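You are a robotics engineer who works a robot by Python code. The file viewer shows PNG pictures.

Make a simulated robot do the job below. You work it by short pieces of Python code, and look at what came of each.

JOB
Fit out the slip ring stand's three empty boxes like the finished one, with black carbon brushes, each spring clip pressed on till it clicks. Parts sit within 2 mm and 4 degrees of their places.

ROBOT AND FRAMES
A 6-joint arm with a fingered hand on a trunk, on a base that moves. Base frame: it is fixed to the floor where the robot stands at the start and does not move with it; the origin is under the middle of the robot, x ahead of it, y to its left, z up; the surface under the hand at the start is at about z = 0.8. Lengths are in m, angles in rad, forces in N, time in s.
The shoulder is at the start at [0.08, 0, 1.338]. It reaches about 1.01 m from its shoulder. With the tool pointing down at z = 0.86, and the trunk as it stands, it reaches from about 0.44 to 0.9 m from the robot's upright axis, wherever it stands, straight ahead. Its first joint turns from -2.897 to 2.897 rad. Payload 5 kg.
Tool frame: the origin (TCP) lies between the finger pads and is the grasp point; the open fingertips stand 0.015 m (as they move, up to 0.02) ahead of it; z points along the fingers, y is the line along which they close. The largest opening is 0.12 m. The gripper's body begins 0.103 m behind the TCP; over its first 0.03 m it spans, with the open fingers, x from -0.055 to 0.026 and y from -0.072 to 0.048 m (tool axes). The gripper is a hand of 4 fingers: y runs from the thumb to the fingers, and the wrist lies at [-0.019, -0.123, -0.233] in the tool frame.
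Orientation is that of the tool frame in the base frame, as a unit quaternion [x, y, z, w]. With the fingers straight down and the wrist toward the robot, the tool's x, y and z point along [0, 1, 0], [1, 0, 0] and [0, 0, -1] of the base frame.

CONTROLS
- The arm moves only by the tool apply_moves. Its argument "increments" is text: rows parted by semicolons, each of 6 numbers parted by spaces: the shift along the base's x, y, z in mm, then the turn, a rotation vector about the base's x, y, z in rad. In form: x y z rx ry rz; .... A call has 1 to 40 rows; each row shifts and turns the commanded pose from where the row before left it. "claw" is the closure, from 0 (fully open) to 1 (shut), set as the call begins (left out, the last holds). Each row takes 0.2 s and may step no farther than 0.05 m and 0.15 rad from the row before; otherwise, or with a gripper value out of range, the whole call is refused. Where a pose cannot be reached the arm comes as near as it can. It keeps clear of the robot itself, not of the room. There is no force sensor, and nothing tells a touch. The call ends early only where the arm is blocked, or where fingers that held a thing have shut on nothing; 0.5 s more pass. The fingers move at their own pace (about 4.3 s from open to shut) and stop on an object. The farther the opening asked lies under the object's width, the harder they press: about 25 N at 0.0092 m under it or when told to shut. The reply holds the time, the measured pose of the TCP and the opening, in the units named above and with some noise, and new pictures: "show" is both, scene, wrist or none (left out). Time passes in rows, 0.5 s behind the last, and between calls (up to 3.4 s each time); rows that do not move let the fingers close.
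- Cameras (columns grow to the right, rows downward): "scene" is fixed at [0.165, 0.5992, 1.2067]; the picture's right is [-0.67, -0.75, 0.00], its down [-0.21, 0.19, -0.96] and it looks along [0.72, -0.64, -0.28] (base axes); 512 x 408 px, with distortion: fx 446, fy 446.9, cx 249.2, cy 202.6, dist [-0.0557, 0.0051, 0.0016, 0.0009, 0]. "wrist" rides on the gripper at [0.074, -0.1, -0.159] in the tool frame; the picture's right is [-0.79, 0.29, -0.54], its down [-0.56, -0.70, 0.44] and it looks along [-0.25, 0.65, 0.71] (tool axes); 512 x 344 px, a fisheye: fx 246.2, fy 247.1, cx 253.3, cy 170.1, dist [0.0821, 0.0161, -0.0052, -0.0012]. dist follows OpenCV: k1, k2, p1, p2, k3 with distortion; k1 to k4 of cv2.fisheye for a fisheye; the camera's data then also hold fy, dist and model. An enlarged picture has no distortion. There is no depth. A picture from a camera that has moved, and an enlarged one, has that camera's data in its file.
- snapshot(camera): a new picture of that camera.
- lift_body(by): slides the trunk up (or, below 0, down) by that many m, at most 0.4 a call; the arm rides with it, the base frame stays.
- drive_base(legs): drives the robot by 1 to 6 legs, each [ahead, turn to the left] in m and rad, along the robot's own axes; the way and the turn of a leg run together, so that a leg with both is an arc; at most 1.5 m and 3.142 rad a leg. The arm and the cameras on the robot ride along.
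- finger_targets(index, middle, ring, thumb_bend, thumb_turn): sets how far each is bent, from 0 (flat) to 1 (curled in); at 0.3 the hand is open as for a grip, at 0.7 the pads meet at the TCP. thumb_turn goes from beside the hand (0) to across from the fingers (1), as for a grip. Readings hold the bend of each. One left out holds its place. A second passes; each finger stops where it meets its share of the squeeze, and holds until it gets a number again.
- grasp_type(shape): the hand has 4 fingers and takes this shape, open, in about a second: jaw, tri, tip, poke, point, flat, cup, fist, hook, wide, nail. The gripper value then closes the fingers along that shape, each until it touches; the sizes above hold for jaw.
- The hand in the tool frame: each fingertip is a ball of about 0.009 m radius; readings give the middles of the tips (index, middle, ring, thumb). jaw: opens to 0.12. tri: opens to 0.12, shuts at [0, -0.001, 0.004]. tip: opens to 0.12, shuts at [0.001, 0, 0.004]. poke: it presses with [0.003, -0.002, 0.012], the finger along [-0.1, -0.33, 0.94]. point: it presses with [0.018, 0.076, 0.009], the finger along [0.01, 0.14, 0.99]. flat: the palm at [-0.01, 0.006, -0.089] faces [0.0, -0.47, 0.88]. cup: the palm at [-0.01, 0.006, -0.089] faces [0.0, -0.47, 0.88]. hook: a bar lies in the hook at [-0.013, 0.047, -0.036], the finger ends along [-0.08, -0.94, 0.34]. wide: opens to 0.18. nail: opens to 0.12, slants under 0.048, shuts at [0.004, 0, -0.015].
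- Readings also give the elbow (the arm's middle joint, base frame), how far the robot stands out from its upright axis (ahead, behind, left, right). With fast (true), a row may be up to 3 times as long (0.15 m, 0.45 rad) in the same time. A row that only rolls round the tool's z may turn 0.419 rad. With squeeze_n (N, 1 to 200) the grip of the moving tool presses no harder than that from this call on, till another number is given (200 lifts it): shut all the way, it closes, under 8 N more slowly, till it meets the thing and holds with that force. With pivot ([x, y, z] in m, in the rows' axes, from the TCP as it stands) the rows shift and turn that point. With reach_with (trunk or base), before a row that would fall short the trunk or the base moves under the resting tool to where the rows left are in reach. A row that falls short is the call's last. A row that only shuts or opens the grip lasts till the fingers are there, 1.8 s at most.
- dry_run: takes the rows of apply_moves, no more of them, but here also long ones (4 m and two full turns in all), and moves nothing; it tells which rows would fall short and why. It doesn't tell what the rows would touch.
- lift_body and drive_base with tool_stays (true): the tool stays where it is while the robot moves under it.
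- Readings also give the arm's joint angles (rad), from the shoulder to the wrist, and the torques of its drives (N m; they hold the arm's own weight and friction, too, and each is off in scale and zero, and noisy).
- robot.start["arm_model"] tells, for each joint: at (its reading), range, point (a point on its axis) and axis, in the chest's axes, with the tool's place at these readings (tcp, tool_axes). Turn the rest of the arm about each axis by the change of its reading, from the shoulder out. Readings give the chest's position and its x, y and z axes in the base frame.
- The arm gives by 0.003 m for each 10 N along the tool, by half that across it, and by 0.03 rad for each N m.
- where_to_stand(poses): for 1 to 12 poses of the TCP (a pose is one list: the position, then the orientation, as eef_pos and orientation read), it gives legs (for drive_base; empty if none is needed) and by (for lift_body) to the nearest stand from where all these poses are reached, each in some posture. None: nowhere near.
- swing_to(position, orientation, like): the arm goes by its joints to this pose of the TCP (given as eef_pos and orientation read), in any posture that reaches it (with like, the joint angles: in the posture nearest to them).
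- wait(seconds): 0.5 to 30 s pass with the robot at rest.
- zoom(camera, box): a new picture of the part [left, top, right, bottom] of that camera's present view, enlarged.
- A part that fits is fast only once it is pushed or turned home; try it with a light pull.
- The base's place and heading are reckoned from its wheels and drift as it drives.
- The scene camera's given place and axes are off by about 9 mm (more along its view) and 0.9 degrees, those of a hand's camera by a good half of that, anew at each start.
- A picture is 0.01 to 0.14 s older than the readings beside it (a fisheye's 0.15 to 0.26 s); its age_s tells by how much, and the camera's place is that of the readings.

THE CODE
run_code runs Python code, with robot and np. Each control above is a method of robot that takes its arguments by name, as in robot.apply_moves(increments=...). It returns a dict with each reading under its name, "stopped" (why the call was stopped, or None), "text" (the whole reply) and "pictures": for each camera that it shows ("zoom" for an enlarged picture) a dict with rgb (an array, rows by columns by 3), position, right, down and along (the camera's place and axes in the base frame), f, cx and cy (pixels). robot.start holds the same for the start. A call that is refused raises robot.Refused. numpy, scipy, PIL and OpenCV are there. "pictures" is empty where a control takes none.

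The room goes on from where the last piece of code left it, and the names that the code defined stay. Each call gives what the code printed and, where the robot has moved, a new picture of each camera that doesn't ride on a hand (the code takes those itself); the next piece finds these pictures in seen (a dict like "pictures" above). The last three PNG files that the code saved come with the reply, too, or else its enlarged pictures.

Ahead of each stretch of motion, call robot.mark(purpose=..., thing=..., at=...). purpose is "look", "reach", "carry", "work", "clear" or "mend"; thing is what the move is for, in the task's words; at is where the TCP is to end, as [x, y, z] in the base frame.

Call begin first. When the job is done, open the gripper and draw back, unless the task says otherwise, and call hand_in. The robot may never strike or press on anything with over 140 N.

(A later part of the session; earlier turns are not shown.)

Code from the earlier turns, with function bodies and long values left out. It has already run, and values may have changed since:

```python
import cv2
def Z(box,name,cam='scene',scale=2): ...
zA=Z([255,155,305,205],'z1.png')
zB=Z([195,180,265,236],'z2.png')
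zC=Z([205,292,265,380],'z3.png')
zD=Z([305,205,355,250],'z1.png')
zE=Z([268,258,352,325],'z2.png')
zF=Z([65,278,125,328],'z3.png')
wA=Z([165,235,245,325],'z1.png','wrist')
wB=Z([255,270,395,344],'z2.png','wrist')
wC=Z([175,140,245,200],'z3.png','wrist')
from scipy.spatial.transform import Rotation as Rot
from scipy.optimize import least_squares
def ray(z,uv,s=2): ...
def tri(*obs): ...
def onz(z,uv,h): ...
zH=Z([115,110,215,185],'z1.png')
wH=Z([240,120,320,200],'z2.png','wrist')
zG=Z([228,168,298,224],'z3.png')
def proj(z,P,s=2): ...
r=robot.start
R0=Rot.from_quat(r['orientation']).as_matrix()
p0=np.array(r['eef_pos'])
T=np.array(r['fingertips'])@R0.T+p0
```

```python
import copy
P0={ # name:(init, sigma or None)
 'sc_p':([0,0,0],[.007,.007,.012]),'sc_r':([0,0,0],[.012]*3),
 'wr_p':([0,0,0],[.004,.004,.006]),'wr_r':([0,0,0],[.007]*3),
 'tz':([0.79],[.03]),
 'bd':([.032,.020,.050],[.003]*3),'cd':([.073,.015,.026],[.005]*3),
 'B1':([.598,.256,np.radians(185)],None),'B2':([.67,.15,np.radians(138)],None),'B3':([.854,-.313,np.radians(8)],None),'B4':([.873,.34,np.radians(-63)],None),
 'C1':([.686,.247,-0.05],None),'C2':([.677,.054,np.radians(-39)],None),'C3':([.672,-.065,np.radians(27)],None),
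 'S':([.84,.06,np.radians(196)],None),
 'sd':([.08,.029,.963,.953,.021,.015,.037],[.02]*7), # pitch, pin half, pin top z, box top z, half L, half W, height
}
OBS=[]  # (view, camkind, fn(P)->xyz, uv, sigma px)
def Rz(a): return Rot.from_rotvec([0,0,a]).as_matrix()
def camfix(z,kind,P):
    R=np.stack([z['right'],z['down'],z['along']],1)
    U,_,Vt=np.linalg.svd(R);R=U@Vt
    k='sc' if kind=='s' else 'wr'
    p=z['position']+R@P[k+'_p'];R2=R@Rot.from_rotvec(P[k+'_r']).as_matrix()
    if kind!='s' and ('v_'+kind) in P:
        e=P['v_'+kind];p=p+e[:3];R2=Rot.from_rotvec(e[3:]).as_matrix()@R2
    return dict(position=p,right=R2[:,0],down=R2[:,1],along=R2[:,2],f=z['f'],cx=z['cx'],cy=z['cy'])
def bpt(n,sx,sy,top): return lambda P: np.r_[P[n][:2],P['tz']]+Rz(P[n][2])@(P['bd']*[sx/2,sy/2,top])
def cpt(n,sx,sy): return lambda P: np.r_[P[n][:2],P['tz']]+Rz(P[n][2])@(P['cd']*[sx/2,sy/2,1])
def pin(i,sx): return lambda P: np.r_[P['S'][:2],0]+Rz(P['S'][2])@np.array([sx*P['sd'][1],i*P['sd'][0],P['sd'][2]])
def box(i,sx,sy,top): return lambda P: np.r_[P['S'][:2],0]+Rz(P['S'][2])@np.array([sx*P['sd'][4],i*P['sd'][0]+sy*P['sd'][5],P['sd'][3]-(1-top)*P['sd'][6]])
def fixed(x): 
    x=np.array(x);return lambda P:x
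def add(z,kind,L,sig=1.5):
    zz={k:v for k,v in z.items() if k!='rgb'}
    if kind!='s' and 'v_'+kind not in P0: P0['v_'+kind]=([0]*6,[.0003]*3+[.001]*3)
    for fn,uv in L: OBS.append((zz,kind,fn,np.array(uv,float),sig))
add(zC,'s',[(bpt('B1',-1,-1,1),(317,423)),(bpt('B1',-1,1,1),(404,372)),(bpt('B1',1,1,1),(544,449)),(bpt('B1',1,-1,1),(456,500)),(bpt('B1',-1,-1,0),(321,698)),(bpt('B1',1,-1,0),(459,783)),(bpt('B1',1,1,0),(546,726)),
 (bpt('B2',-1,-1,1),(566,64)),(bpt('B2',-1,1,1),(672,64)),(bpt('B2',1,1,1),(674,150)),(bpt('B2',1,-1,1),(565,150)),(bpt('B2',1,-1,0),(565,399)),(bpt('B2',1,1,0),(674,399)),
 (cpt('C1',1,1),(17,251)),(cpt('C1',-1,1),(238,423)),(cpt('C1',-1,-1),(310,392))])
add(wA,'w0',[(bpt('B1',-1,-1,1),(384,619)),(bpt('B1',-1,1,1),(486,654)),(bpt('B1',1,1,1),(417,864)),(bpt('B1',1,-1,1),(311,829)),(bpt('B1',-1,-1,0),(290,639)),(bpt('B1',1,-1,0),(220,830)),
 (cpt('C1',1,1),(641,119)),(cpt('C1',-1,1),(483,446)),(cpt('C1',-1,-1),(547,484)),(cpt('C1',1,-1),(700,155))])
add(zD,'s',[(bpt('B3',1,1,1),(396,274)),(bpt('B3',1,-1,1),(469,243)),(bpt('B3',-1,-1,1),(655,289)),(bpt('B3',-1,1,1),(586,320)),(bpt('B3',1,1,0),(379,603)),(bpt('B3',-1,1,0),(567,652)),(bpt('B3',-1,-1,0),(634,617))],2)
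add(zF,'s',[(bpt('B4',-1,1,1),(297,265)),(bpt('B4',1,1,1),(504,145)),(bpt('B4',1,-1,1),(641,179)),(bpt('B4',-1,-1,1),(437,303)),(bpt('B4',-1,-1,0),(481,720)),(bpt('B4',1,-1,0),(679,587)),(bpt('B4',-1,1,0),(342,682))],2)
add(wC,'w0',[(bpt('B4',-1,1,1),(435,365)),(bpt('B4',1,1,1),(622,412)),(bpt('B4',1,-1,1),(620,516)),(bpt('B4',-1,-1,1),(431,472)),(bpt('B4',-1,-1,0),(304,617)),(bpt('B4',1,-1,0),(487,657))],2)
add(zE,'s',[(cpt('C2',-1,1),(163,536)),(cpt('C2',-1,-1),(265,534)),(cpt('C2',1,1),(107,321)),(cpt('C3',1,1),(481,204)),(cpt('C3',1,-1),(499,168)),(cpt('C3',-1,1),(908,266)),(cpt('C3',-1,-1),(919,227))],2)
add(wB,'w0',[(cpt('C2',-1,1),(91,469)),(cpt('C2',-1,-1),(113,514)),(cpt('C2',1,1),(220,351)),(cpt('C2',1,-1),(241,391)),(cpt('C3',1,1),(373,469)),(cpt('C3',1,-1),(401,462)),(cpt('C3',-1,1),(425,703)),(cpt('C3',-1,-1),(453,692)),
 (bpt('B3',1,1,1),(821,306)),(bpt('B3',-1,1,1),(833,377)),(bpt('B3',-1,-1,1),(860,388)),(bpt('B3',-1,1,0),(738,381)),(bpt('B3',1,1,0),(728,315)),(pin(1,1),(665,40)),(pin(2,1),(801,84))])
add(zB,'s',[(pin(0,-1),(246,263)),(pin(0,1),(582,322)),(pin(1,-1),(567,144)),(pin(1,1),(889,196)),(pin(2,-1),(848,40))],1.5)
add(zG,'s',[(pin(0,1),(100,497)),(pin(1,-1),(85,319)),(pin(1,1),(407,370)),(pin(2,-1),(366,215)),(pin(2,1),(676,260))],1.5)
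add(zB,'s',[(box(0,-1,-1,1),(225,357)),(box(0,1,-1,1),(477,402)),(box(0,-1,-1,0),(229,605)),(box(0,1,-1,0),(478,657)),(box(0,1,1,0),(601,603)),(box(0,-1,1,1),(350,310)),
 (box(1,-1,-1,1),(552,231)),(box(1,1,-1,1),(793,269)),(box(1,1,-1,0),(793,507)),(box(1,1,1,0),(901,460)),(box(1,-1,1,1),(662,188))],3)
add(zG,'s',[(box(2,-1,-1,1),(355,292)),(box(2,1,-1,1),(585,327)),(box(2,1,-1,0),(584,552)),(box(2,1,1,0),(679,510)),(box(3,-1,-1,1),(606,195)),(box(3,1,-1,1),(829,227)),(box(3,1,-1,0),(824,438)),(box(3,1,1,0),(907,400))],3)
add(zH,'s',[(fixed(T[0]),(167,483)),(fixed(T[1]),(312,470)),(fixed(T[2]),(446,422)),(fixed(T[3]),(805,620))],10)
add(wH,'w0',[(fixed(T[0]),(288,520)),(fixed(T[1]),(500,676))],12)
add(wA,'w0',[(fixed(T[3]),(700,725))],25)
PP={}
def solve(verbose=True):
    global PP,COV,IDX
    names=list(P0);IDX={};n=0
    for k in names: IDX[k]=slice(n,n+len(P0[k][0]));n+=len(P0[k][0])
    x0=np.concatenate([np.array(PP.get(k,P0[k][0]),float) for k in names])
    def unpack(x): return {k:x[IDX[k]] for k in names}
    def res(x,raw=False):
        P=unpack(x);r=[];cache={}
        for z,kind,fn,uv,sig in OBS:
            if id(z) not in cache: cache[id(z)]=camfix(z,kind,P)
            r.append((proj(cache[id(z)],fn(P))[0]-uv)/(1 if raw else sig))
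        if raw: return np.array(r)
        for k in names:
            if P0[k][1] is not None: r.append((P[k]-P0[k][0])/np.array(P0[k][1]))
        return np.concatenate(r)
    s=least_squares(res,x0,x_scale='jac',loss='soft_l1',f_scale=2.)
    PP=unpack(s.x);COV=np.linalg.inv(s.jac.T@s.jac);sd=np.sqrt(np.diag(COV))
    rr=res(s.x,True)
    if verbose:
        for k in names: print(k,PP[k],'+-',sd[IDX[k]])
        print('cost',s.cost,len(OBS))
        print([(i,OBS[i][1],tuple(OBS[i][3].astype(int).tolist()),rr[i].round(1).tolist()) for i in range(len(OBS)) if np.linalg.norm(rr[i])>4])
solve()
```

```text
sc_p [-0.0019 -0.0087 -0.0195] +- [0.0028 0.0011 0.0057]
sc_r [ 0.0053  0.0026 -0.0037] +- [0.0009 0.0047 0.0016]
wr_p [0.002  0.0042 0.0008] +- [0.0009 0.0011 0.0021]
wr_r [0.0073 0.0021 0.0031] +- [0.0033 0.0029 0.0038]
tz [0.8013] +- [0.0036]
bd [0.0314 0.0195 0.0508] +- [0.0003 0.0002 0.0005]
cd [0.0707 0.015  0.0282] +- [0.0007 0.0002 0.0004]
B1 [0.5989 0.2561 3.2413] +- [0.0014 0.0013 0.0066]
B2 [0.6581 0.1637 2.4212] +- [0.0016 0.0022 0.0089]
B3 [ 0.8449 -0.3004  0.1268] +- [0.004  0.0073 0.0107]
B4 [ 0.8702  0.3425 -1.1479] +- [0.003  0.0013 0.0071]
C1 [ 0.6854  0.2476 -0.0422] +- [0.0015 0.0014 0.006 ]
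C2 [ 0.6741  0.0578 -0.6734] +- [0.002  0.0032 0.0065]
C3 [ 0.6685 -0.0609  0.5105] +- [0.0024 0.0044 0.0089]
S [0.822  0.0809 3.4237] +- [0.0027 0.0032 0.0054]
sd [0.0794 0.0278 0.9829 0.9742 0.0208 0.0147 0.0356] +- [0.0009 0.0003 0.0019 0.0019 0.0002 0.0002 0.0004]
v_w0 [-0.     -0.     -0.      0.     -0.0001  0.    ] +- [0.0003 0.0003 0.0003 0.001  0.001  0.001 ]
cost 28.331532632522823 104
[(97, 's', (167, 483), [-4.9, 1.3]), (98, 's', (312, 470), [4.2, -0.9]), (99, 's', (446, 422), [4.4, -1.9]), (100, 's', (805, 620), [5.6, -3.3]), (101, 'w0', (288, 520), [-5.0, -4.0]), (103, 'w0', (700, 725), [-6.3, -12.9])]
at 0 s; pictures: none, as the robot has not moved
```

```python
AM=robot.start['arm_model']
q0=np.array(AM['at']);rng=np.array(AM['range']);chest=np.array(robot.start['chest position'])
def fk(q,pts=False):
    R=np.eye(3);t=np.zeros(3);L=[]
    for i in range(7):
        a=np.array(AM['axis'][i]);p=np.array(AM['point'][i])
        L.append(R@p+t+chest)
        if i==2: continue
        Ri=Rot.from_rotvec(a/np.linalg.norm(a)*(q[i]-q0[i])).as_matrix()
        t=t+R@(p-Ri@p);R=R@Ri
    o=(R@np.array(AM['tcp'])+t+chest,R@np.array(AM['tool_axes']).T)
    return (o+(np.array(L),)) if pts else o
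def Rtool(psi):
    a=np.radians(psi);y=np.array([np.cos(a),np.sin(a),0]);z=np.array([0,0,-1.]);return np.stack([np.cross(y,z),y,z],1)
J=[0,1,3,4,5,6]
def ik(p,R,qi=q0,lim=True):
    def f(x):
        q=np.zeros(7);q[J]=x;a,b=fk(q);return np.r_[a-p,0.3*Rot.from_matrix(b@R.T).as_rotvec()]
    s=least_squares(f,np.clip(qi[J],rng[J,0]+1e-3,rng[J,1]-1e-3),bounds=(rng[J,0],rng[J,1]) if lim else (-9,9))
    q=np.zeros(7);q[J]=s.x;return q,np.linalg.norm(s.fun)
def boxc(i): return box(i,0,0,1)(PP)
for n,p,ps in [('B1',np.r_[PP['B1'][:2],.848],(-84,96)),('B2',np.r_[PP['B2'][:2],.848],(-131,49)),('B3',np.r_[PP['B3'][:2],.848],(-83,97)),
  ('C1',np.r_[PP['C1'][:2],.84],(-92,88)),('C2',np.r_[PP['C2'][:2],.84],(-129,51)),('C3',np.r_[PP['C3'][:2],.84],(-61,119))]+[('box%d'%i,boxc(i)+[0,0,h],(-74,106)) for i in range(3) for h in (.015,.08)]:
    for psi in ps:
        q,e=ik(p,Rtool(psi),lim=False);print(n,p,psi,q.round(2),round(e,4),'OUT' if ((q<rng[:,0]-1e-6)|(q>rng[:,1]+1e-6)).any() else '', fk(q,True)[2][3].round(2))
```

```text
B1 [0.5989 0.2561 0.848 ] -84 [-0.66  0.65  0.    1.17 -0.63 -2.09  1.88] 0.0 OUT [0.3  0.17 1.04]
B1 [0.5989 0.2561 0.848 ] 96 [-0.24  0.52  0.    1.4   0.65 -1.76 -1.25] 0.0  [0.31 0.06 1.  ]
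B2 [0.6581 0.1637 0.848 ] -131 [-0.4   1.    0.    0.49 -0.31 -2.06  2.62] 0.0 OUT [0.41 0.14 1.15]
B2 [0.6581 0.1637 0.848 ] 49 [-0.11  0.39  0.    1.61  0.42 -1.5  -0.67] 0.0  [0.27 0.02 0.98]
B3 [ 0.8449 -0.3004  0.848 ] -83 [ 0.25  1.14  0.    0.21 -0.66 -1.1   1.42] 0.0356  [ 0.45 -0.09  1.2 ]
B3 [ 0.8449 -0.3004  0.848 ] 97 [ 0.48  1.19  0.    0.21  0.52 -1.47 -2.22] 0.1413  [ 0.43 -0.18  1.22]
C1 [0.6854 0.2476 0.84  ] -92 [-0.56  1.    0.    0.45 -0.54 -1.81  2.13] 0.0  [0.39 0.19 1.15]
C1 [0.6854 0.2476 0.84  ] 88 [-0.2   0.7   0.    1.05  0.63 -1.58 -1.28] 0.0  [0.37 0.06 1.05]
C2 [0.6741 0.0578 0.84  ] -129 [-0.25  0.87  0.    0.72 -0.43 -2.09  2.38] 0.0 OUT [0.41 0.08 1.11]
C2 [0.6741 0.0578 0.84  ] 51 [ 0.09  0.43  0.    1.52  0.52 -1.56 -0.88] 0.0  [ 0.28 -0.02  0.98]
C3 [ 0.6685 -0.0609  0.84  ] -61 [-0.07  0.38  0.    1.6  -0.58 -1.66  0.99] 0.0  [0.27 0.01 0.97]
C3 [ 0.6685 -0.0609  0.84  ] 119 [ 0.23  0.91  0.    0.64  0.5  -1.97 -2.21] 0.0  [ 0.42 -0.08  1.12]
box0 [0.822  0.0809 0.9892] -74 [-0.27  1.08  0.    0.73 -0.66 -1.76  1.42] 0.0  [0.44 0.1  1.18]
box0 [0.822  0.0809 0.9892] 106 [ 0.04  1.33  0.    0.21  0.61 -1.65 -1.86] 0.0395  [ 0.48 -0.02  1.28]
box0 [0.822  0.0809 1.0542] -74 [-0.27  1.13  0.    0.81 -0.68 -1.86  1.34] 0.0  [0.45 0.1  1.2 ]
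box0 [0.822  0.0809 1.0542] 106 [ 0.04  1.42  0.    0.21  0.62 -1.73 -1.81] 0.0345  [ 0.49 -0.02  1.31]
box1 [0.8441 0.0046 0.9892] -74 [-0.16  1.1   0.    0.68 -0.64 -1.67  1.35] 0.0  [0.46 0.06 1.19]
box1 [0.8441 0.0046 0.9892] 106 [ 0.13  1.34  0.    0.21  0.59 -1.66 -1.95] 0.0608  [ 0.48 -0.05  1.28]
box1 [0.8441 0.0046 1.0542] -74 [-0.16  1.16  0.    0.76 -0.66 -1.78  1.27] 0.0  [0.46 0.06 1.21]
box1 [0.8441 0.0046 1.0542] 106 [ 0.13  1.42  0.    0.21  0.6  -1.74 -1.9 ] 0.0561  [ 0.48 -0.05  1.31]
box2 [ 0.8662 -0.0717  0.9892] -74 [-0.06  1.19  0.    0.49 -0.63 -1.52  1.33] 0.0  [0.47 0.02 1.22]
box2 [ 0.8662 -0.0717  0.9892] 106 [ 0.22  1.35  0.    0.21  0.57 -1.66 -2.03] 0.0869  [ 0.48 -0.09  1.28]
box2 [ 0.8662 -0.0717  1.0542] -74 [-0.06  1.23  0.    0.6  -0.63 -1.65  1.24] 0.0  [0.48 0.02 1.24]
box2 [ 0.8662 -0.0717  1.0542] 106 [ 0.22  1.42  0.    0.21  0.58 -1.74 -1.98] 0.0825  [ 0.48 -0.09  1.32]
at 0 s; pictures: none, as the robot has not moved
```

```python
sc=robot.snapshot(camera='scene')['pictures']['scene']
zT=Z([300,230,512,408],'z1.png')
cb=camfix(wB,'w0',PP)
print('edge',onz(cb,(0,1010),.8),onz(cb,(1024,915),.8))
poses=[('B1',np.r_[PP['B1'][:2],.848],(-84,96)),('B2',np.r_[PP['B2'][:2],.848],(49,)),('B3',np.r_[PP['B3'][:2],.848],(-83,97)),
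  ('C1',np.r_[PP['C1'][:2],.84],(-92,88)),('C2',np.r_[PP['C2'][:2],.84],(51,)),('C3',np.r_[PP['C3'][:2],.84],(-61,119))]+[('x%d'%i,boxc(i)+[0,0,.07],(-74,106)) for i in range(3)]
print('        ',' '.join('%10s'%(n+':'+str(s)) for n,p,ps in poses for s in ps))
for d in (.06,.09,.12,.15):
  for h in (0.05,0,-.1,-.2):
    row=[]
    for n,p,ps in poses:
        for psi in ps:
            q,e=ik(p-[d,0,h],Rtool(psi),lim=False)
            row.append('%10s'%('far' if e>1e-4 else '%.2f/%.2f'%(q[3],-q[5])))
    print('%.2f %.2f'%(d,h),' '.join(row))
```

```text
z1.png {'f': 997.2, 'cx': -96.6, 'cy': -61.3} (410, 512, 3)
edge [0.5197 0.0569 0.8   ] [ 0.6741 -0.4797  0.8   ]
             B1:-84      B1:96      B2:49     B3:-83      B3:97     C1:-92      C1:88      C2:51     C3:-61     C3:119     x0:-74     x0:106     x1:-74     x1:106     x2:-74     x2:106
0.06 0.05  1.28/2.10  1.53/1.71  1.72/1.43        far        far  0.79/1.92  1.24/1.56  1.64/1.51  1.71/1.60  0.95/2.05  1.16/1.95  0.49/1.86  1.14/1.88        far  1.06/1.78        far
0.06 0.00  1.39/2.21  1.63/1.82  1.82/1.56  0.54/1.30        far  0.96/2.06  1.35/1.67  1.74/1.63  1.81/1.72  1.09/2.17  1.20/2.02  0.59/1.95  1.18/1.95        far  1.10/1.85        far
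0.06 -0.10  1.55/2.39  1.78/2.02  1.97/1.80  0.86/1.55        far  1.16/2.26  1.52/1.87  1.89/1.86  1.96/1.94  1.28/2.37  1.21/2.14  0.61/2.07  1.19/2.07        far  1.11/1.97        far
0.06 -0.20  1.63/2.52  1.86/2.19  2.04/2.04  0.98/1.72        far  1.26/2.41  1.60/2.04  1.98/2.06  2.05/2.15  1.37/2.52  1.13/2.21  0.37/2.07  1.11/2.14        far  1.03/2.05        far
0.09 0.05  1.38/2.15  1.63/1.73  1.81/1.45  0.65/1.27        far  0.97/2.01  1.37/1.60  1.73/1.54  1.80/1.62  1.12/2.12  1.32/2.02  0.84/2.01  1.30/1.94  0.50/1.92  1.24/1.85        far
0.09 0.00  1.49/2.26  1.73/1.84  1.91/1.58  0.85/1.41        far  1.11/2.13  1.48/1.71  1.84/1.66  1.90/1.74  1.25/2.24  1.35/2.09  0.89/2.08  1.34/2.02  0.59/2.02  1.27/1.93        far
0.09 -0.10  1.64/2.44  1.88/2.04  2.06/1.84  1.06/1.63        far  1.29/2.33  1.64/1.91  1.99/1.89  2.06/1.97  1.42/2.43  1.36/2.20  0.90/2.19  1.35/2.13  0.61/2.13  1.28/2.05        far
0.09 -0.20  1.71/2.57  1.96/2.22  2.14/2.08  1.16/1.79        far  1.38/2.47  1.72/2.08  2.08/2.11  2.15/2.19  1.50/2.57  1.29/2.28  0.80/2.25  1.27/2.21  0.39/2.14  1.21/2.13        far
0.12 0.05  1.47/2.20  1.73/1.74  1.90/1.46  0.90/1.36        far  1.11/2.08  1.49/1.63  1.83/1.56  1.89/1.64  1.27/2.18  1.45/2.08  1.06/2.10  1.44/2.00  0.84/2.07  1.39/1.91  0.29/1.89
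0.12 0.00  1.57/2.31  1.83/1.85  2.00/1.59  1.05/1.48        far  1.24/2.19  1.59/1.73  1.93/1.68  1.99/1.76  1.38/2.29  1.48/2.15  1.10/2.17  1.48/2.08  0.89/2.15  1.42/1.99  0.47/2.02
0.12 -0.10  1.72/2.49  1.98/2.06  2.15/1.86  1.23/1.69        far  1.41/2.38  1.75/1.94  2.09/1.93  2.15/2.00  1.54/2.48  1.49/2.26  1.11/2.27  1.48/2.20  0.91/2.26  1.43/2.11  0.50/2.14
0.12 -0.20  1.80/2.61  2.06/2.24  2.24/2.12  1.32/1.85        far  1.49/2.53  1.83/2.12  2.17/2.15  2.24/2.22  1.63/2.62  1.42/2.34  1.03/2.34  1.42/2.28  0.80/2.31  1.36/2.20        far
0.15 0.05  1.55/2.25  1.82/1.75  1.98/1.47  1.08/1.42        far  1.23/2.14  1.59/1.65  1.91/1.58  1.97/1.65  1.39/2.23  1.58/2.13  1.24/2.16  1.57/2.06  1.06/2.16  1.52/1.97  0.77/2.11
0.15 0.00  1.65/2.35  1.92/1.86  2.08/1.60  1.21/1.54        far  1.35/2.25  1.70/1.76  2.02/1.70  2.08/1.78  1.50/2.34  1.61/2.20  1.27/2.23  1.60/2.13  1.10/2.23  1.56/2.04  0.83/2.18
0.15 -0.10  1.80/2.54  2.07/2.08  2.24/1.89  1.37/1.74        far  1.51/2.44  1.85/1.97  2.18/1.96  2.24/2.03  1.66/2.53  1.61/2.31  1.28/2.34  1.61/2.25  1.11/2.34  1.56/2.17  0.84/2.29
0.15 -0.20  1.87/2.65  2.15/2.27  2.33/2.17  1.46/1.91        far  1.59/2.58  1.93/2.15  2.27/2.20  2.33/2.26  1.74/2.66  1.55/2.38  1.21/2.40  1.55/2.33  1.03/2.40  1.50/2.26  0.72/2.35
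at 0 s; pictures: z1.png
```

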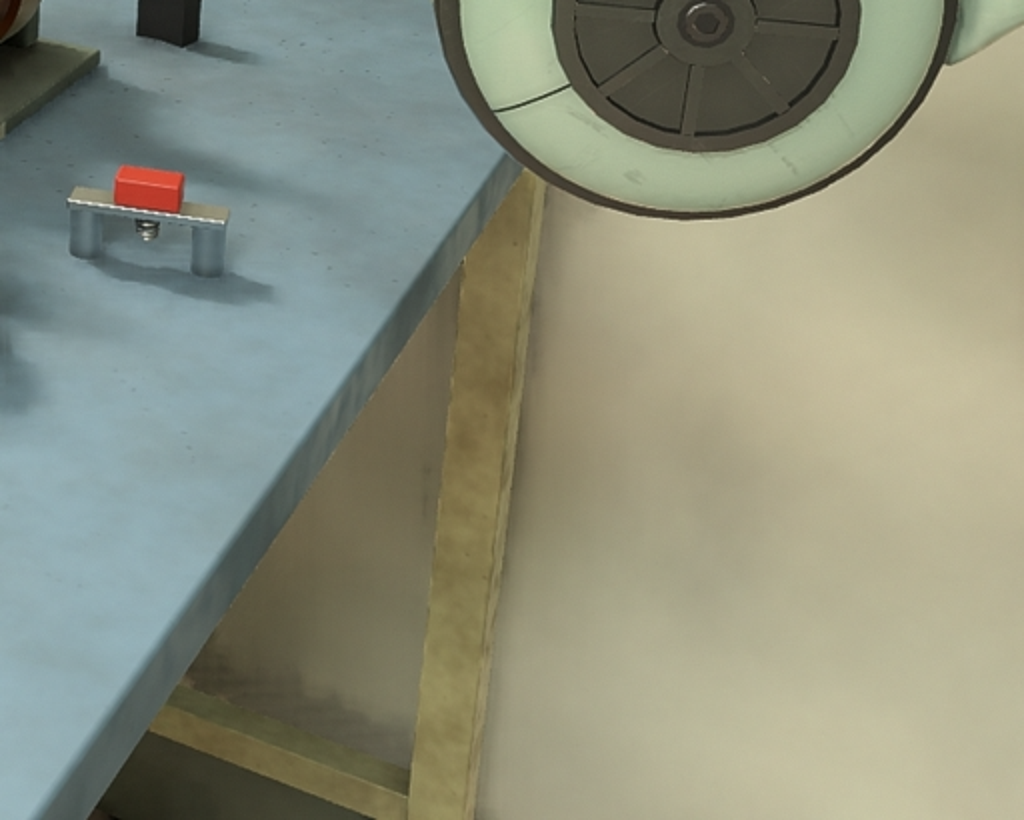

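```python
poses=poses[:6]+[('x%d'%i,boxc(i)+[0,0,h],(-74,106)) for i in range(3) for h in (.07,)]+[('x2l',boxc(2)+[0,0,.02],(-74,106))]
print('        ',' '.join('%10s'%(n+':'+str(s)) for n,p,ps in poses for s in ps))
for d in (.0,.08,.10,.12,.14,.16):
  for h in (0.03,0.06,.1,.14,.18):
    row=[]
    for n,p,ps in poses:
        for psi in ps:
            q,e=ik(p-[d,0,h],Rtool(psi),lim=False)
            row.append('%10s'%('far' if e>1e-4 else '%.2f/%.2f'%(q[3],-q[5])))
    print('%.2f %.2f'%(d,h),' '.join(row))
def quat(psi): return Rot.from_matrix(Rtool(psi)).as_quat().tolist()
ps=[np.r_[PP['B1'][:2],.848].tolist()+quat(96),np.r_[PP['B2'][:2],.848].tolist()+quat(49),np.r_[PP['B3'][:2],.848].tolist()+quat(-83)]+[(boxc(i)+[0,0,h]).tolist()+quat(106) for i in range(3) for h in (.02,.07)]
print(robot.where_to_stand(poses=ps)['text'])
```

```text
B1:-84      B1:96      B2:49     B3:-83      B3:97     C1:-92      C1:88      C2:51     C3:-61     C3:119     x0:-74     x0:106     x1:-74     x1:106     x2:-74     x2:106    x2l:-74    x2l:106
0.00 0.03  1.10/2.03  1.34/1.70  1.55/1.42        far        far        far  0.97/1.51  1.46/1.49  1.54/1.59  0.47/1.86  0.77/1.80        far  0.72/1.71        far  0.55/1.58        far  0.38/1.45        far
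0.00 0.06  1.01/1.96  1.26/1.64  1.48/1.35        far        far        far  0.86/1.43  1.39/1.42  1.47/1.52        far  0.73/1.75        far  0.67/1.66        far  0.47/1.51        far        far        far
0.00 0.10  0.87/1.85  1.15/1.54  1.38/1.25        far        far        far  0.68/1.31  1.28/1.32  1.37/1.43        far  0.64/1.67        far  0.57/1.57        far        far        far        far        far
0.00 0.14  0.66/1.71  1.01/1.44  1.26/1.14        far        far        far        far  1.15/1.21  1.24/1.33        far  0.49/1.56        far  0.37/1.45        far        far        far        far        far
0.00 0.18        far  0.82/1.32  1.12/1.03        far        far        far        far  0.99/1.10  1.09/1.22        far        far        far        far        far        far        far        far        far
0.08 0.03  1.39/2.18  1.64/1.77  1.82/1.49  0.64/1.30        far  0.98/2.03  1.37/1.63  1.75/1.58  1.81/1.66  1.12/2.15  1.28/2.03  0.78/2.00  1.27/1.95  0.30/1.86  1.20/1.86        far  1.15/1.78        far
0.08 0.06  1.32/2.11  1.58/1.70  1.76/1.42  0.44/1.18        far  0.88/1.95  1.30/1.56  1.68/1.50  1.75/1.59  1.04/2.07  1.26/1.98  0.73/1.95  1.24/1.91        far  1.17/1.81        far  1.11/1.72        far
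0.08 0.10  1.21/2.02  1.48/1.61  1.66/1.31        far        far  0.70/1.83  1.19/1.47  1.58/1.41  1.65/1.50  0.89/1.96  1.21/1.92  0.65/1.87  1.20/1.84        far  1.12/1.74        far  1.04/1.65        far
0.08 0.14  1.08/1.91  1.36/1.52  1.55/1.21        far        far  0.34/1.61  1.05/1.37  1.47/1.31  1.54/1.40  0.70/1.82  1.15/1.85  0.50/1.76  1.13/1.77        far  1.06/1.67        far  0.94/1.56        far
0.08 0.18  0.91/1.79  1.23/1.42  1.43/1.10        far        far        far  0.87/1.25  1.33/1.20  1.41/1.30        far  1.07/1.77        far  1.05/1.69        far  0.97/1.58        far  0.82/1.46        far
0.10 0.03  1.45/2.21  1.71/1.78  1.88/1.50  0.82/1.36        far  1.08/2.08  1.46/1.65  1.81/1.59  1.87/1.68  1.22/2.19  1.38/2.07  0.94/2.07  1.37/1.99  0.68/2.02  1.31/1.90        far  1.26/1.82        far
0.10 0.06  1.39/2.15  1.64/1.71  1.82/1.43  0.70/1.28        far  0.99/2.01  1.38/1.59  1.74/1.52  1.81/1.61  1.14/2.11  1.35/2.02  0.91/2.02  1.34/1.95  0.63/1.97  1.28/1.86        far  1.22/1.77        far
0.10 0.10  1.28/2.05  1.54/1.62  1.72/1.32  0.42/1.12        far  0.83/1.89  1.27/1.49  1.64/1.42  1.71/1.51  1.02/2.01  1.31/1.96  0.84/1.95  1.30/1.88  0.51/1.87  1.23/1.79        far  1.16/1.69        far
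0.10 0.14  1.15/1.95  1.43/1.53  1.61/1.22        far        far  0.61/1.74  1.14/1.39  1.53/1.32  1.60/1.41  0.85/1.88  1.25/1.89  0.75/1.87  1.24/1.81        far  1.17/1.71        far  1.07/1.61        far
0.10 0.18  0.99/1.83  1.30/1.43  1.49/1.11        far        far        far  0.98/1.28  1.40/1.22  1.47/1.32  0.60/1.72  1.18/1.81  0.61/1.77  1.16/1.73        far  1.09/1.63        far  0.96/1.52        far
0.12 0.03  1.51/2.25  1.77/1.79  1.94/1.51  0.96/1.41        far  1.16/2.12  1.53/1.67  1.87/1.61  1.93/1.69  1.32/2.22  1.47/2.11  1.08/2.12  1.46/2.03  0.87/2.10  1.40/1.94  0.40/1.96  1.36/1.86        far
0.12 0.06  1.44/2.18  1.71/1.72  1.87/1.43  0.86/1.34        far  1.08/2.05  1.46/1.60  1.80/1.53  1.86/1.62  1.24/2.15  1.44/2.06  1.05/2.08  1.44/1.99  0.83/2.06  1.38/1.90        far  1.32/1.81        far
0.12 0.10  1.34/2.08  1.61/1.63  1.78/1.33  0.68/1.22        far  0.94/1.94  1.36/1.51  1.70/1.44  1.77/1.52  1.12/2.05  1.40/2.00  0.99/2.01  1.39/1.92  0.76/1.98  1.34/1.83        far  1.26/1.74        far
0.12 0.14  1.22/1.98  1.50/1.54  1.67/1.22  0.30/1.01        far  0.76/1.81  1.23/1.41  1.59/1.34  1.65/1.42  0.97/1.93  1.34/1.93  0.92/1.94  1.34/1.85  0.65/1.89  1.28/1.75        far  1.18/1.65        far
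0.12 0.18  1.07/1.87  1.37/1.44  1.55/1.11        far        far  0.44/1.62  1.08/1.31  1.47/1.24  1.53/1.33  0.78/1.80  1.27/1.85  0.82/1.85  1.27/1.77  0.46/1.76  1.20/1.68        far  1.09/1.57        far
0.14 0.03  1.56/2.28  1.83/1.79  2.00/1.52  1.08/1.45        far  1.24/2.16  1.60/1.68  1.93/1.62  1.99/1.70  1.40/2.26  1.55/2.14  1.20/2.17  1.55/2.07  1.01/2.17  1.50/1.98  0.70/2.10  1.45/1.90  0.61/2.00
0.14 0.06  1.50/2.21  1.77/1.72  1.93/1.44  0.99/1.38        far  1.16/2.09  1.54/1.62  1.86/1.55  1.92/1.63  1.33/2.19  1.53/2.10  1.17/2.13  1.52/2.02  0.98/2.12  1.47/1.93  0.65/2.04  1.42/1.85  0.51/1.92
0.14 0.10  1.39/2.12  1.67/1.63  1.83/1.33  0.85/1.27        far  1.04/1.99  1.43/1.52  1.76/1.45  1.82/1.53  1.21/2.09  1.49/2.03  1.12/2.06  1.48/1.96  0.92/2.05  1.43/1.86  0.55/1.95  1.36/1.77        far
0.14 0.14  1.28/2.01  1.56/1.54  1.73/1.22  0.63/1.14        far  0.87/1.87  1.31/1.43  1.65/1.35  1.71/1.43  1.08/1.98  1.43/1.96  1.05/1.99  1.43/1.88  0.84/1.97  1.37/1.79  0.31/1.80  1.28/1.69        far
0.14 0.18  1.13/1.90  1.44/1.44  1.61/1.12        far        far  0.64/1.71  1.17/1.33  1.53/1.25  1.59/1.33  0.90/1.85  1.36/1.89  0.97/1.91  1.36/1.81  0.72/1.88  1.30/1.71        far  1.19/1.61        far
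0.16 0.03  1.61/2.31  1.89/1.79  2.05/1.52  1.19/1.49        far  1.31/2.20  1.67/1.70  1.98/1.63  2.04/1.71  1.48/2.29  1.63/2.18  1.30/2.21  1.63/2.10  1.14/2.22  1.58/2.02  0.88/2.18  1.54/1.93  0.81/2.09
0.16 0.06  1.55/2.24  1.82/1.73  1.98/1.44  1.11/1.42        far  1.24/2.13  1.60/1.63  1.92/1.56  1.97/1.63  1.41/2.22  1.61/2.13  1.28/2.17  1.61/2.06  1.11/2.17  1.56/1.97  0.84/2.13  1.50/1.88  0.75/2.03
0.16 0.10  1.45/2.14  1.73/1.63  1.88/1.33  0.98/1.31        far  1.12/2.03  1.50/1.54  1.82/1.46  1.87/1.53  1.30/2.12  1.56/2.07  1.23/2.10  1.56/1.99  1.06/2.11  1.52/1.90  0.77/2.05  1.45/1.81  0.63/1.93
0.16 0.14  1.33/2.04  1.62/1.54  1.78/1.22  0.80/1.20        far  0.97/1.91  1.39/1.44  1.71/1.36  1.76/1.44  1.17/2.01  1.51/2.00  1.17/2.03  1.51/1.92  0.99/2.03  1.46/1.82  0.67/1.96  1.38/1.73  0.42/1.79
0.16 0.18  1.19/1.94  1.50/1.44  1.66/1.12  0.54/1.05        far  0.77/1.78  1.25/1.34  1.58/1.26  1.64/1.34  1.01/1.89  1.45/1.92  1.09/1.96  1.45/1.84  0.89/1.95  1.40/1.75  0.49/1.84  1.29/1.64        far
legs: [[0.0, -0.675], [0.4802, 0.0], [0.0, 0.675]]
by: 0.2
at 0 s; pictures: scene
```

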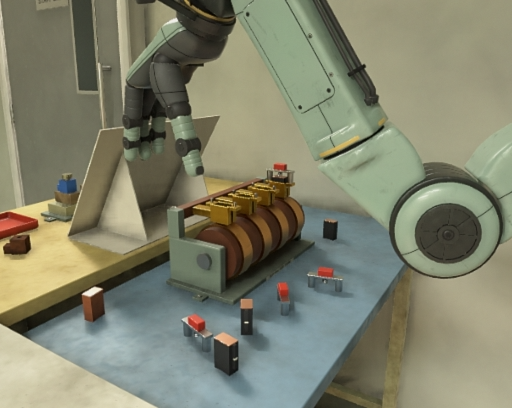

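```python
need=[(np.r_[PP['B1'][:2],.848],96),(np.r_[PP['B1'][:2],.96],96),(np.r_[PP['B2'][:2],.848],49),(np.r_[PP['B3'][:2],.848],-83),(np.r_[PP['B3'][:2],.93],-83),
 (np.r_[PP['C1'][:2],.84],88),(np.r_[PP['C2'][:2],.84],51),(np.r_[PP['C3'][:2],.84],119),(np.r_[PP['C3'][:2],.9],119),(boxc(0)+[0,0,.08],106),(boxc(2)+[0,0,.08],106),(boxc(2)+[0,0,.015],106),(boxc(1)+[-.08,-.02,.08],100)]
out=[]
for sx in (.16,.19,.22,.25,.28):
  for sy in (-.08,-.14,-.2,-.26):
    for h in (.08,.12,.16,.19):
        qs=[ik(p-[sx-.08,sy,h],Rtool(psi),qi=np.array([0,.8,0,1.2,0,-1.7,0.]),lim=False) for p,psi in need]
        if max(e for q,e in qs)>1e-4: continue
        Q=np.array([q for q,e in qs])
        out.append((sx,sy,h,Q[:,3].min(),(-Q[:,5]).max(),Q[:,3].argmin(),(-Q[:,5]).argmax(),.515-(sx*.961+sy*.276)))
for o in out:
    if o[4]<2.03: print(np.round(o,2))
```

```text
[ 0.22 -0.2   0.12  0.59  2.01 11.   12.    0.36]
[ 0.22 -0.26  0.08  0.69  2.02 11.    8.    0.38]
[ 0.22 -0.26  0.12  0.53  1.94 11.   12.    0.38]
[ 0.25 -0.14  0.19  0.6   1.99 11.   12.    0.31]
[ 0.25 -0.2   0.16  0.75  1.98 11.   12.    0.33]
[ 0.25 -0.2   0.19  0.62  1.92 11.   12.    0.33]
[ 0.25 -0.26  0.12  0.85  1.98 11.   12.    0.35]
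[ 0.25 -0.26  0.16  0.7   1.9   5.   12.    0.35]
[ 0.25 -0.26  0.19  0.43  1.84  5.   12.    0.35]
[ 0.28 -0.14  0.19  0.88  2.02 11.   12.    0.28]
[ 0.28 -0.2   0.16  0.98  2.01 11.   12.    0.3 ]
[ 0.28 -0.2   0.19  0.89  1.95 11.   12.    0.3 ]
[ 0.28 -0.26  0.12  1.04  2.01  5.   12.    0.32]
[ 0.28 -0.26  0.16  0.87  1.93  5.   12.    0.32]
[ 0.28 -0.26  0.19  0.7   1.88  5.   12.    0.32]
at 0 s; pictures: none, as the robot has not moved
```

```python
ct=camfix(zT,'s',PP)
print('table edge',onz(ct,(508,152),.8),onz(ct,(0,780),.8))
print('wall foot?',onz(cb,(268,990),0.),onz(cb,(268,1022),0.),onz(cb,(162,1000),0.),onz(cb,(162,1022),0.))
print('table far right',onz(cb,(972,290),.8),onz(cb,(1023,450),.8))
cd=camfix(zD,'s',PP);print(onz(cd,(0,15),.8),onz(cd,(1023,185),.8))
zU=Z([380,290,512,408],'z1.png')
w=robot.snapshot(camera='wrist')['pictures']['wrist']
wU=Z([330,200,512,344],'z2.png','wrist')
for sx,sy,h in [(.08,0,.17),(.06,-.05,.17),(.15,-.15,.17),(.26,-.22,.17)]:
    print(ik(p0-[sx-.08,sy,h],Rtool(0),lim=False))
```

```text
table edge [ 0.6234 -0.3017  0.8   ] [0.4844 0.2358 0.8   ]
wall foot? [ 0.5669 -0.7717  0.    ] [ 0.5477 -0.7757  0.    ] [ 0.5351 -0.6611  0.    ] [ 0.5226 -0.6645  0.    ]
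table far right [ 0.9701 -0.5221  0.8   ] [ 0.8922 -0.5476  0.8   ]
[ 1.1052 -0.4817  0.8   ] [ 0.9193 -0.5365  0.8   ]
z1.png {'f': 1485.5, 'cx': -394.6, 'cy': -291.9} (410, 512, 3)
z2.png {'f': 253.4, 'cx': -31.7, 'cy': -31.7} (512, 512, 3)
(array([-0.613 ,  0.5282,  0.    ,  1.7068, -0.3556, -1.6759,  0.473 ]), np.float64(3.9526638808298293e-13))
(array([-0.664 ,  0.6275,  0.    ,  1.5227, -0.3803, -1.6118,  0.5424]), np.float64(4.595848256668152e-11))
(array([-0.8966,  0.6422,  0.    ,  1.495 , -0.4928, -1.6828,  0.7253]), np.float64(4.731031383420558e-10))
(array([-1.1208,  0.6436,  0.    ,  1.4923, -0.587 , -1.7791,  0.8903]), np.float64(5.807288944518309e-15))
at 0 s; pictures: z1.png, z2.png
```

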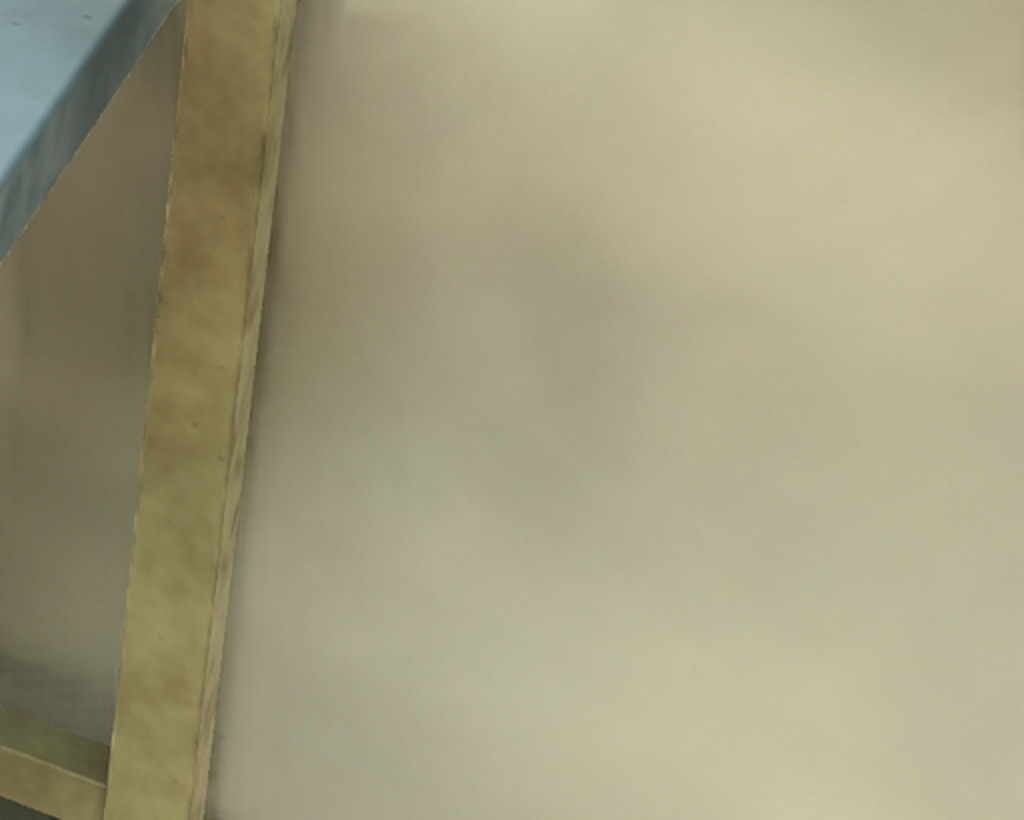

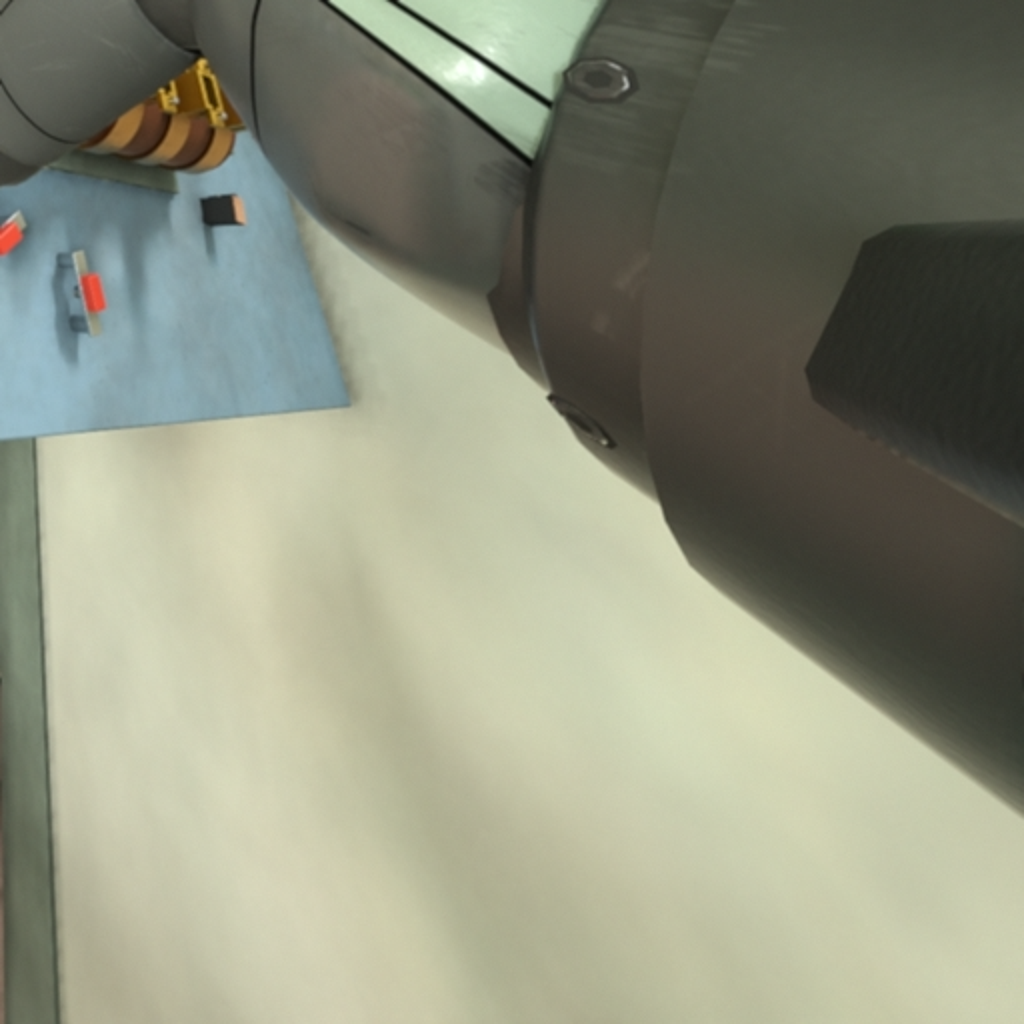

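```python
wV=Z([0,100,244,344],'z1.png','wrist')
zV=Z([0,260,190,408],'z2.png')
print(robot.start['stands out'])
```

```text
z1.png {'f': 308.5, 'cx': 523.5, 'cy': 137.9} (512, 512, 3)
z2.png {'f': 1155.8, 'cx': 665.5, 'cy': -142.6} (410, 512, 3)
[0.729, 0.296, 0.416, 0.338]
at 0 s; pictures: z1.png, z2.png
```

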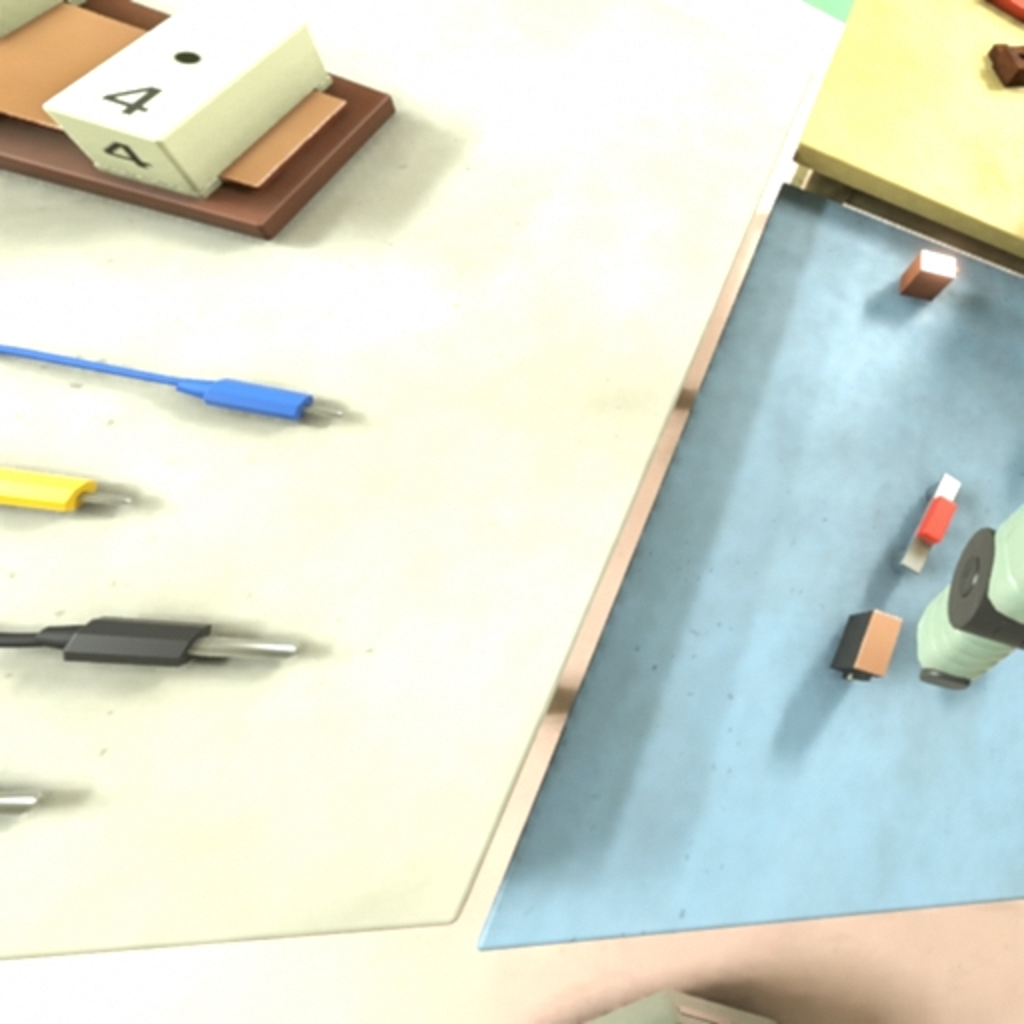

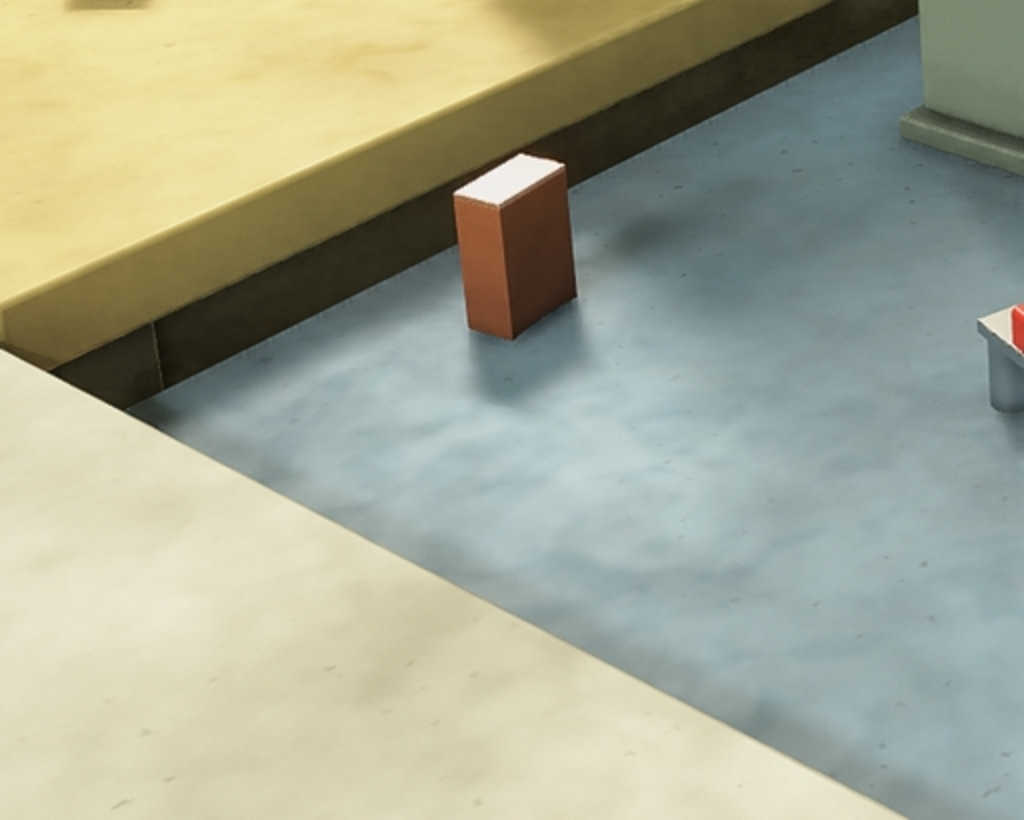

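```python
robot.mark(purpose='reach',thing='black carbon brush',at=[0.599,0.256,0.848])
r=robot.lift_body(by=0.17,tool_stays=True);print(r['text'])
if not r['stopped']:
    r=robot.drive_base(legs=[[0,-0.88],[0.18,0],[0.09,0.6]],tool_stays=True);print(r['text'])
    print({k:v for k,v in r['pictures']['scene'].items() if k!='rgb'})
```

```text
t: 3.1
eef_pos: [0.6363, 0.3255, 1.1198]
orientation: [0.707, 0.707, -0.001, 0.0]
width: 0.1199
shape: jaw
bend: [0.3, 0.3, 0.3, 0.3, 0.97]
fingertips: [[0.0088, 0.0681, 0.0045], [-0.0142, 0.0683, 0.005], [-0.0359, 0.0692, 0.0006], [0.0001, -0.0703, 0.0025]]
joint angles: [-0.614, 0.527, 0.0, 1.703, -0.356, -1.672, 0.475]
joint torques: [1.13, 23.93, 0.91, 7.57, -0.56, 1.11, 0.47]
elbow: [0.2752, 0.1365, 1.1749]
trunk travel left (down, up): [-0.787, 0.053]
robot x, y, heading: [0.0022, -0.0032, -0.001]
stands out: [0.728, 0.296, 0.416, 0.338]
chest position: [0.0006, 0.0001, 1.5079]
chest axes: [[1.0, 0.0, 0.0001], [0.0, 1.0, 0.0], [-0.0001, 0.0, 1.0]]
t: 19.7
eef_pos: [0.635, 0.3193, 1.12]
orientation: [0.709, 0.705, -0.002, 0.001]
width: 0.1199
shape: jaw
bend: [0.3, 0.3, 0.3, 0.3, 0.97]
fingertips: [[0.0088, 0.0681, 0.0045], [-0.0142, 0.0683, 0.005], [-0.0359, 0.0692, 0.0006], [0.0001, -0.0703, 0.0025]]
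joint angles: [-1.4, 0.616, 0.0, 1.539, -0.59, -1.798, 0.876]
joint torques: [1.35, 24.46, 0.96, 7.73, -0.92, 0.77, 0.43]
elbow: [0.3774, 0.0254, 1.1991]
trunk travel left (down, up): [-0.788, 0.052]
robot x, y, heading: [0.1827, -0.1892, -0.284]
stands out: [0.385, 0.296, 0.672, 0.338]
chest position: [0.1821, -0.1908, 1.5083]
chest axes: [[0.9597, -0.2811, 0.0], [0.2811, 0.9597, -0.0002], [0.0001, 0.0002, 1.0]]
{'position': array([0.1649, 0.5992, 1.2067]), 'right': array([-0.6664, -0.7456,  0.    ]), 'down': array([-0.2083,  0.1861, -0.9602]), 'along': array([ 0.7159, -0.6398, -0.2793]), 'f': 446.0, 'cx': 249.2, 'cy': 202.6, 'fy': 446.9, 'dist': array([-0.0557,  0.0051,  0.0016,  0.0009,  0.    ]), 'model': 'radial', 'age_s': 0.049}
at 20 s; pictures: scene
```

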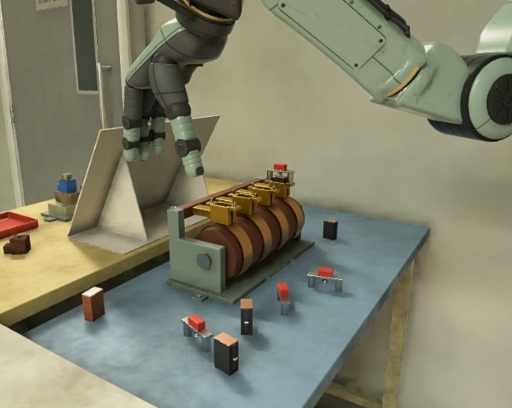

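```python
r1=r
zH1=Z([115,110,215,185],'z1.png')
wA1=Z([165,235,245,325],'z2.png','wrist')
wB1=Z([255,270,395,344],'z3.png','wrist')
wC1=robot.zoom(camera='wrist',box=[175,140,245,200])['pictures']['zoom']
print(wA1['position'],wA1['along'])
def track(za,zb,uvs,h=14,srch=25):
    a=cv2.resize(cv2.cvtColor(za['rgb'],cv2.COLOR_RGB2GRAY),None,fx=2,fy=2,interpolation=cv2.INTER_CUBIC);b=cv2.resize(cv2.cvtColor(zb['rgb'],cv2.COLOR_RGB2GRAY),None,fx=2,fy=2,interpolation=cv2.INTER_CUBIC)
    pad=h+srch;a=cv2.copyMakeBorder(a,pad,pad,pad,pad,cv2.BORDER_REPLICATE);b=cv2.copyMakeBorder(b,pad,pad,pad,pad,cv2.BORDER_REPLICATE)
    o=[]
    for u,v in uvs:
        U,V=int(u)+pad,int(v)+pad
        m=cv2.matchTemplate(b[V-pad:V+pad+1,U-pad:U+pad+1],a[V-h:V+h+1,U-h:U+h+1],cv2.TM_CCOEFF_NORMED)
        j,i=np.unravel_index(m.argmax(),m.shape);o.append((int(u+i-srch),int(v+j-srch),round(float(m.max()),2)))
    return o
print(track(zH,zH1,[(167,520),(312,500),(446,460),(865,650),(680,410),(110,150)],h=45))
print(track(wA,wA1,[(384,619),(486,654),(417,864),(641,119)]))
print(track(wB,wB1,[(113,514),(425,703),(860,388)]))
```

```text
z1.png {'f': 2256.3, 'cx': 684.9, 'cy': 485.3} (410, 512, 3)
z2.png {'f': 1130.8, 'cx': 508.2, 'cy': -302.8} (512, 512, 3)
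z3.png {'f': 713.2, 'cx': -5.4, 'cy': -210.7} (512, 512, 3)
[0.536 0.395 1.28 ] [ 0.6514 -0.2572 -0.7138]
[(168, 527, 0.98), (309, 505, 0.99), (442, 464, 0.99), (864, 655, 0.99), (678, 415, 0.95), (105, 153, 0.98)]
[(394, 608, 0.99), (495, 643, 0.99), (426, 851, 0.97), (650, 113, 1.0)]
[(115, 510, 0.97), (425, 701, 0.98), (858, 390, 0.99)]
at 20 s; pictures: z1.png, z2.png, z3.png
```

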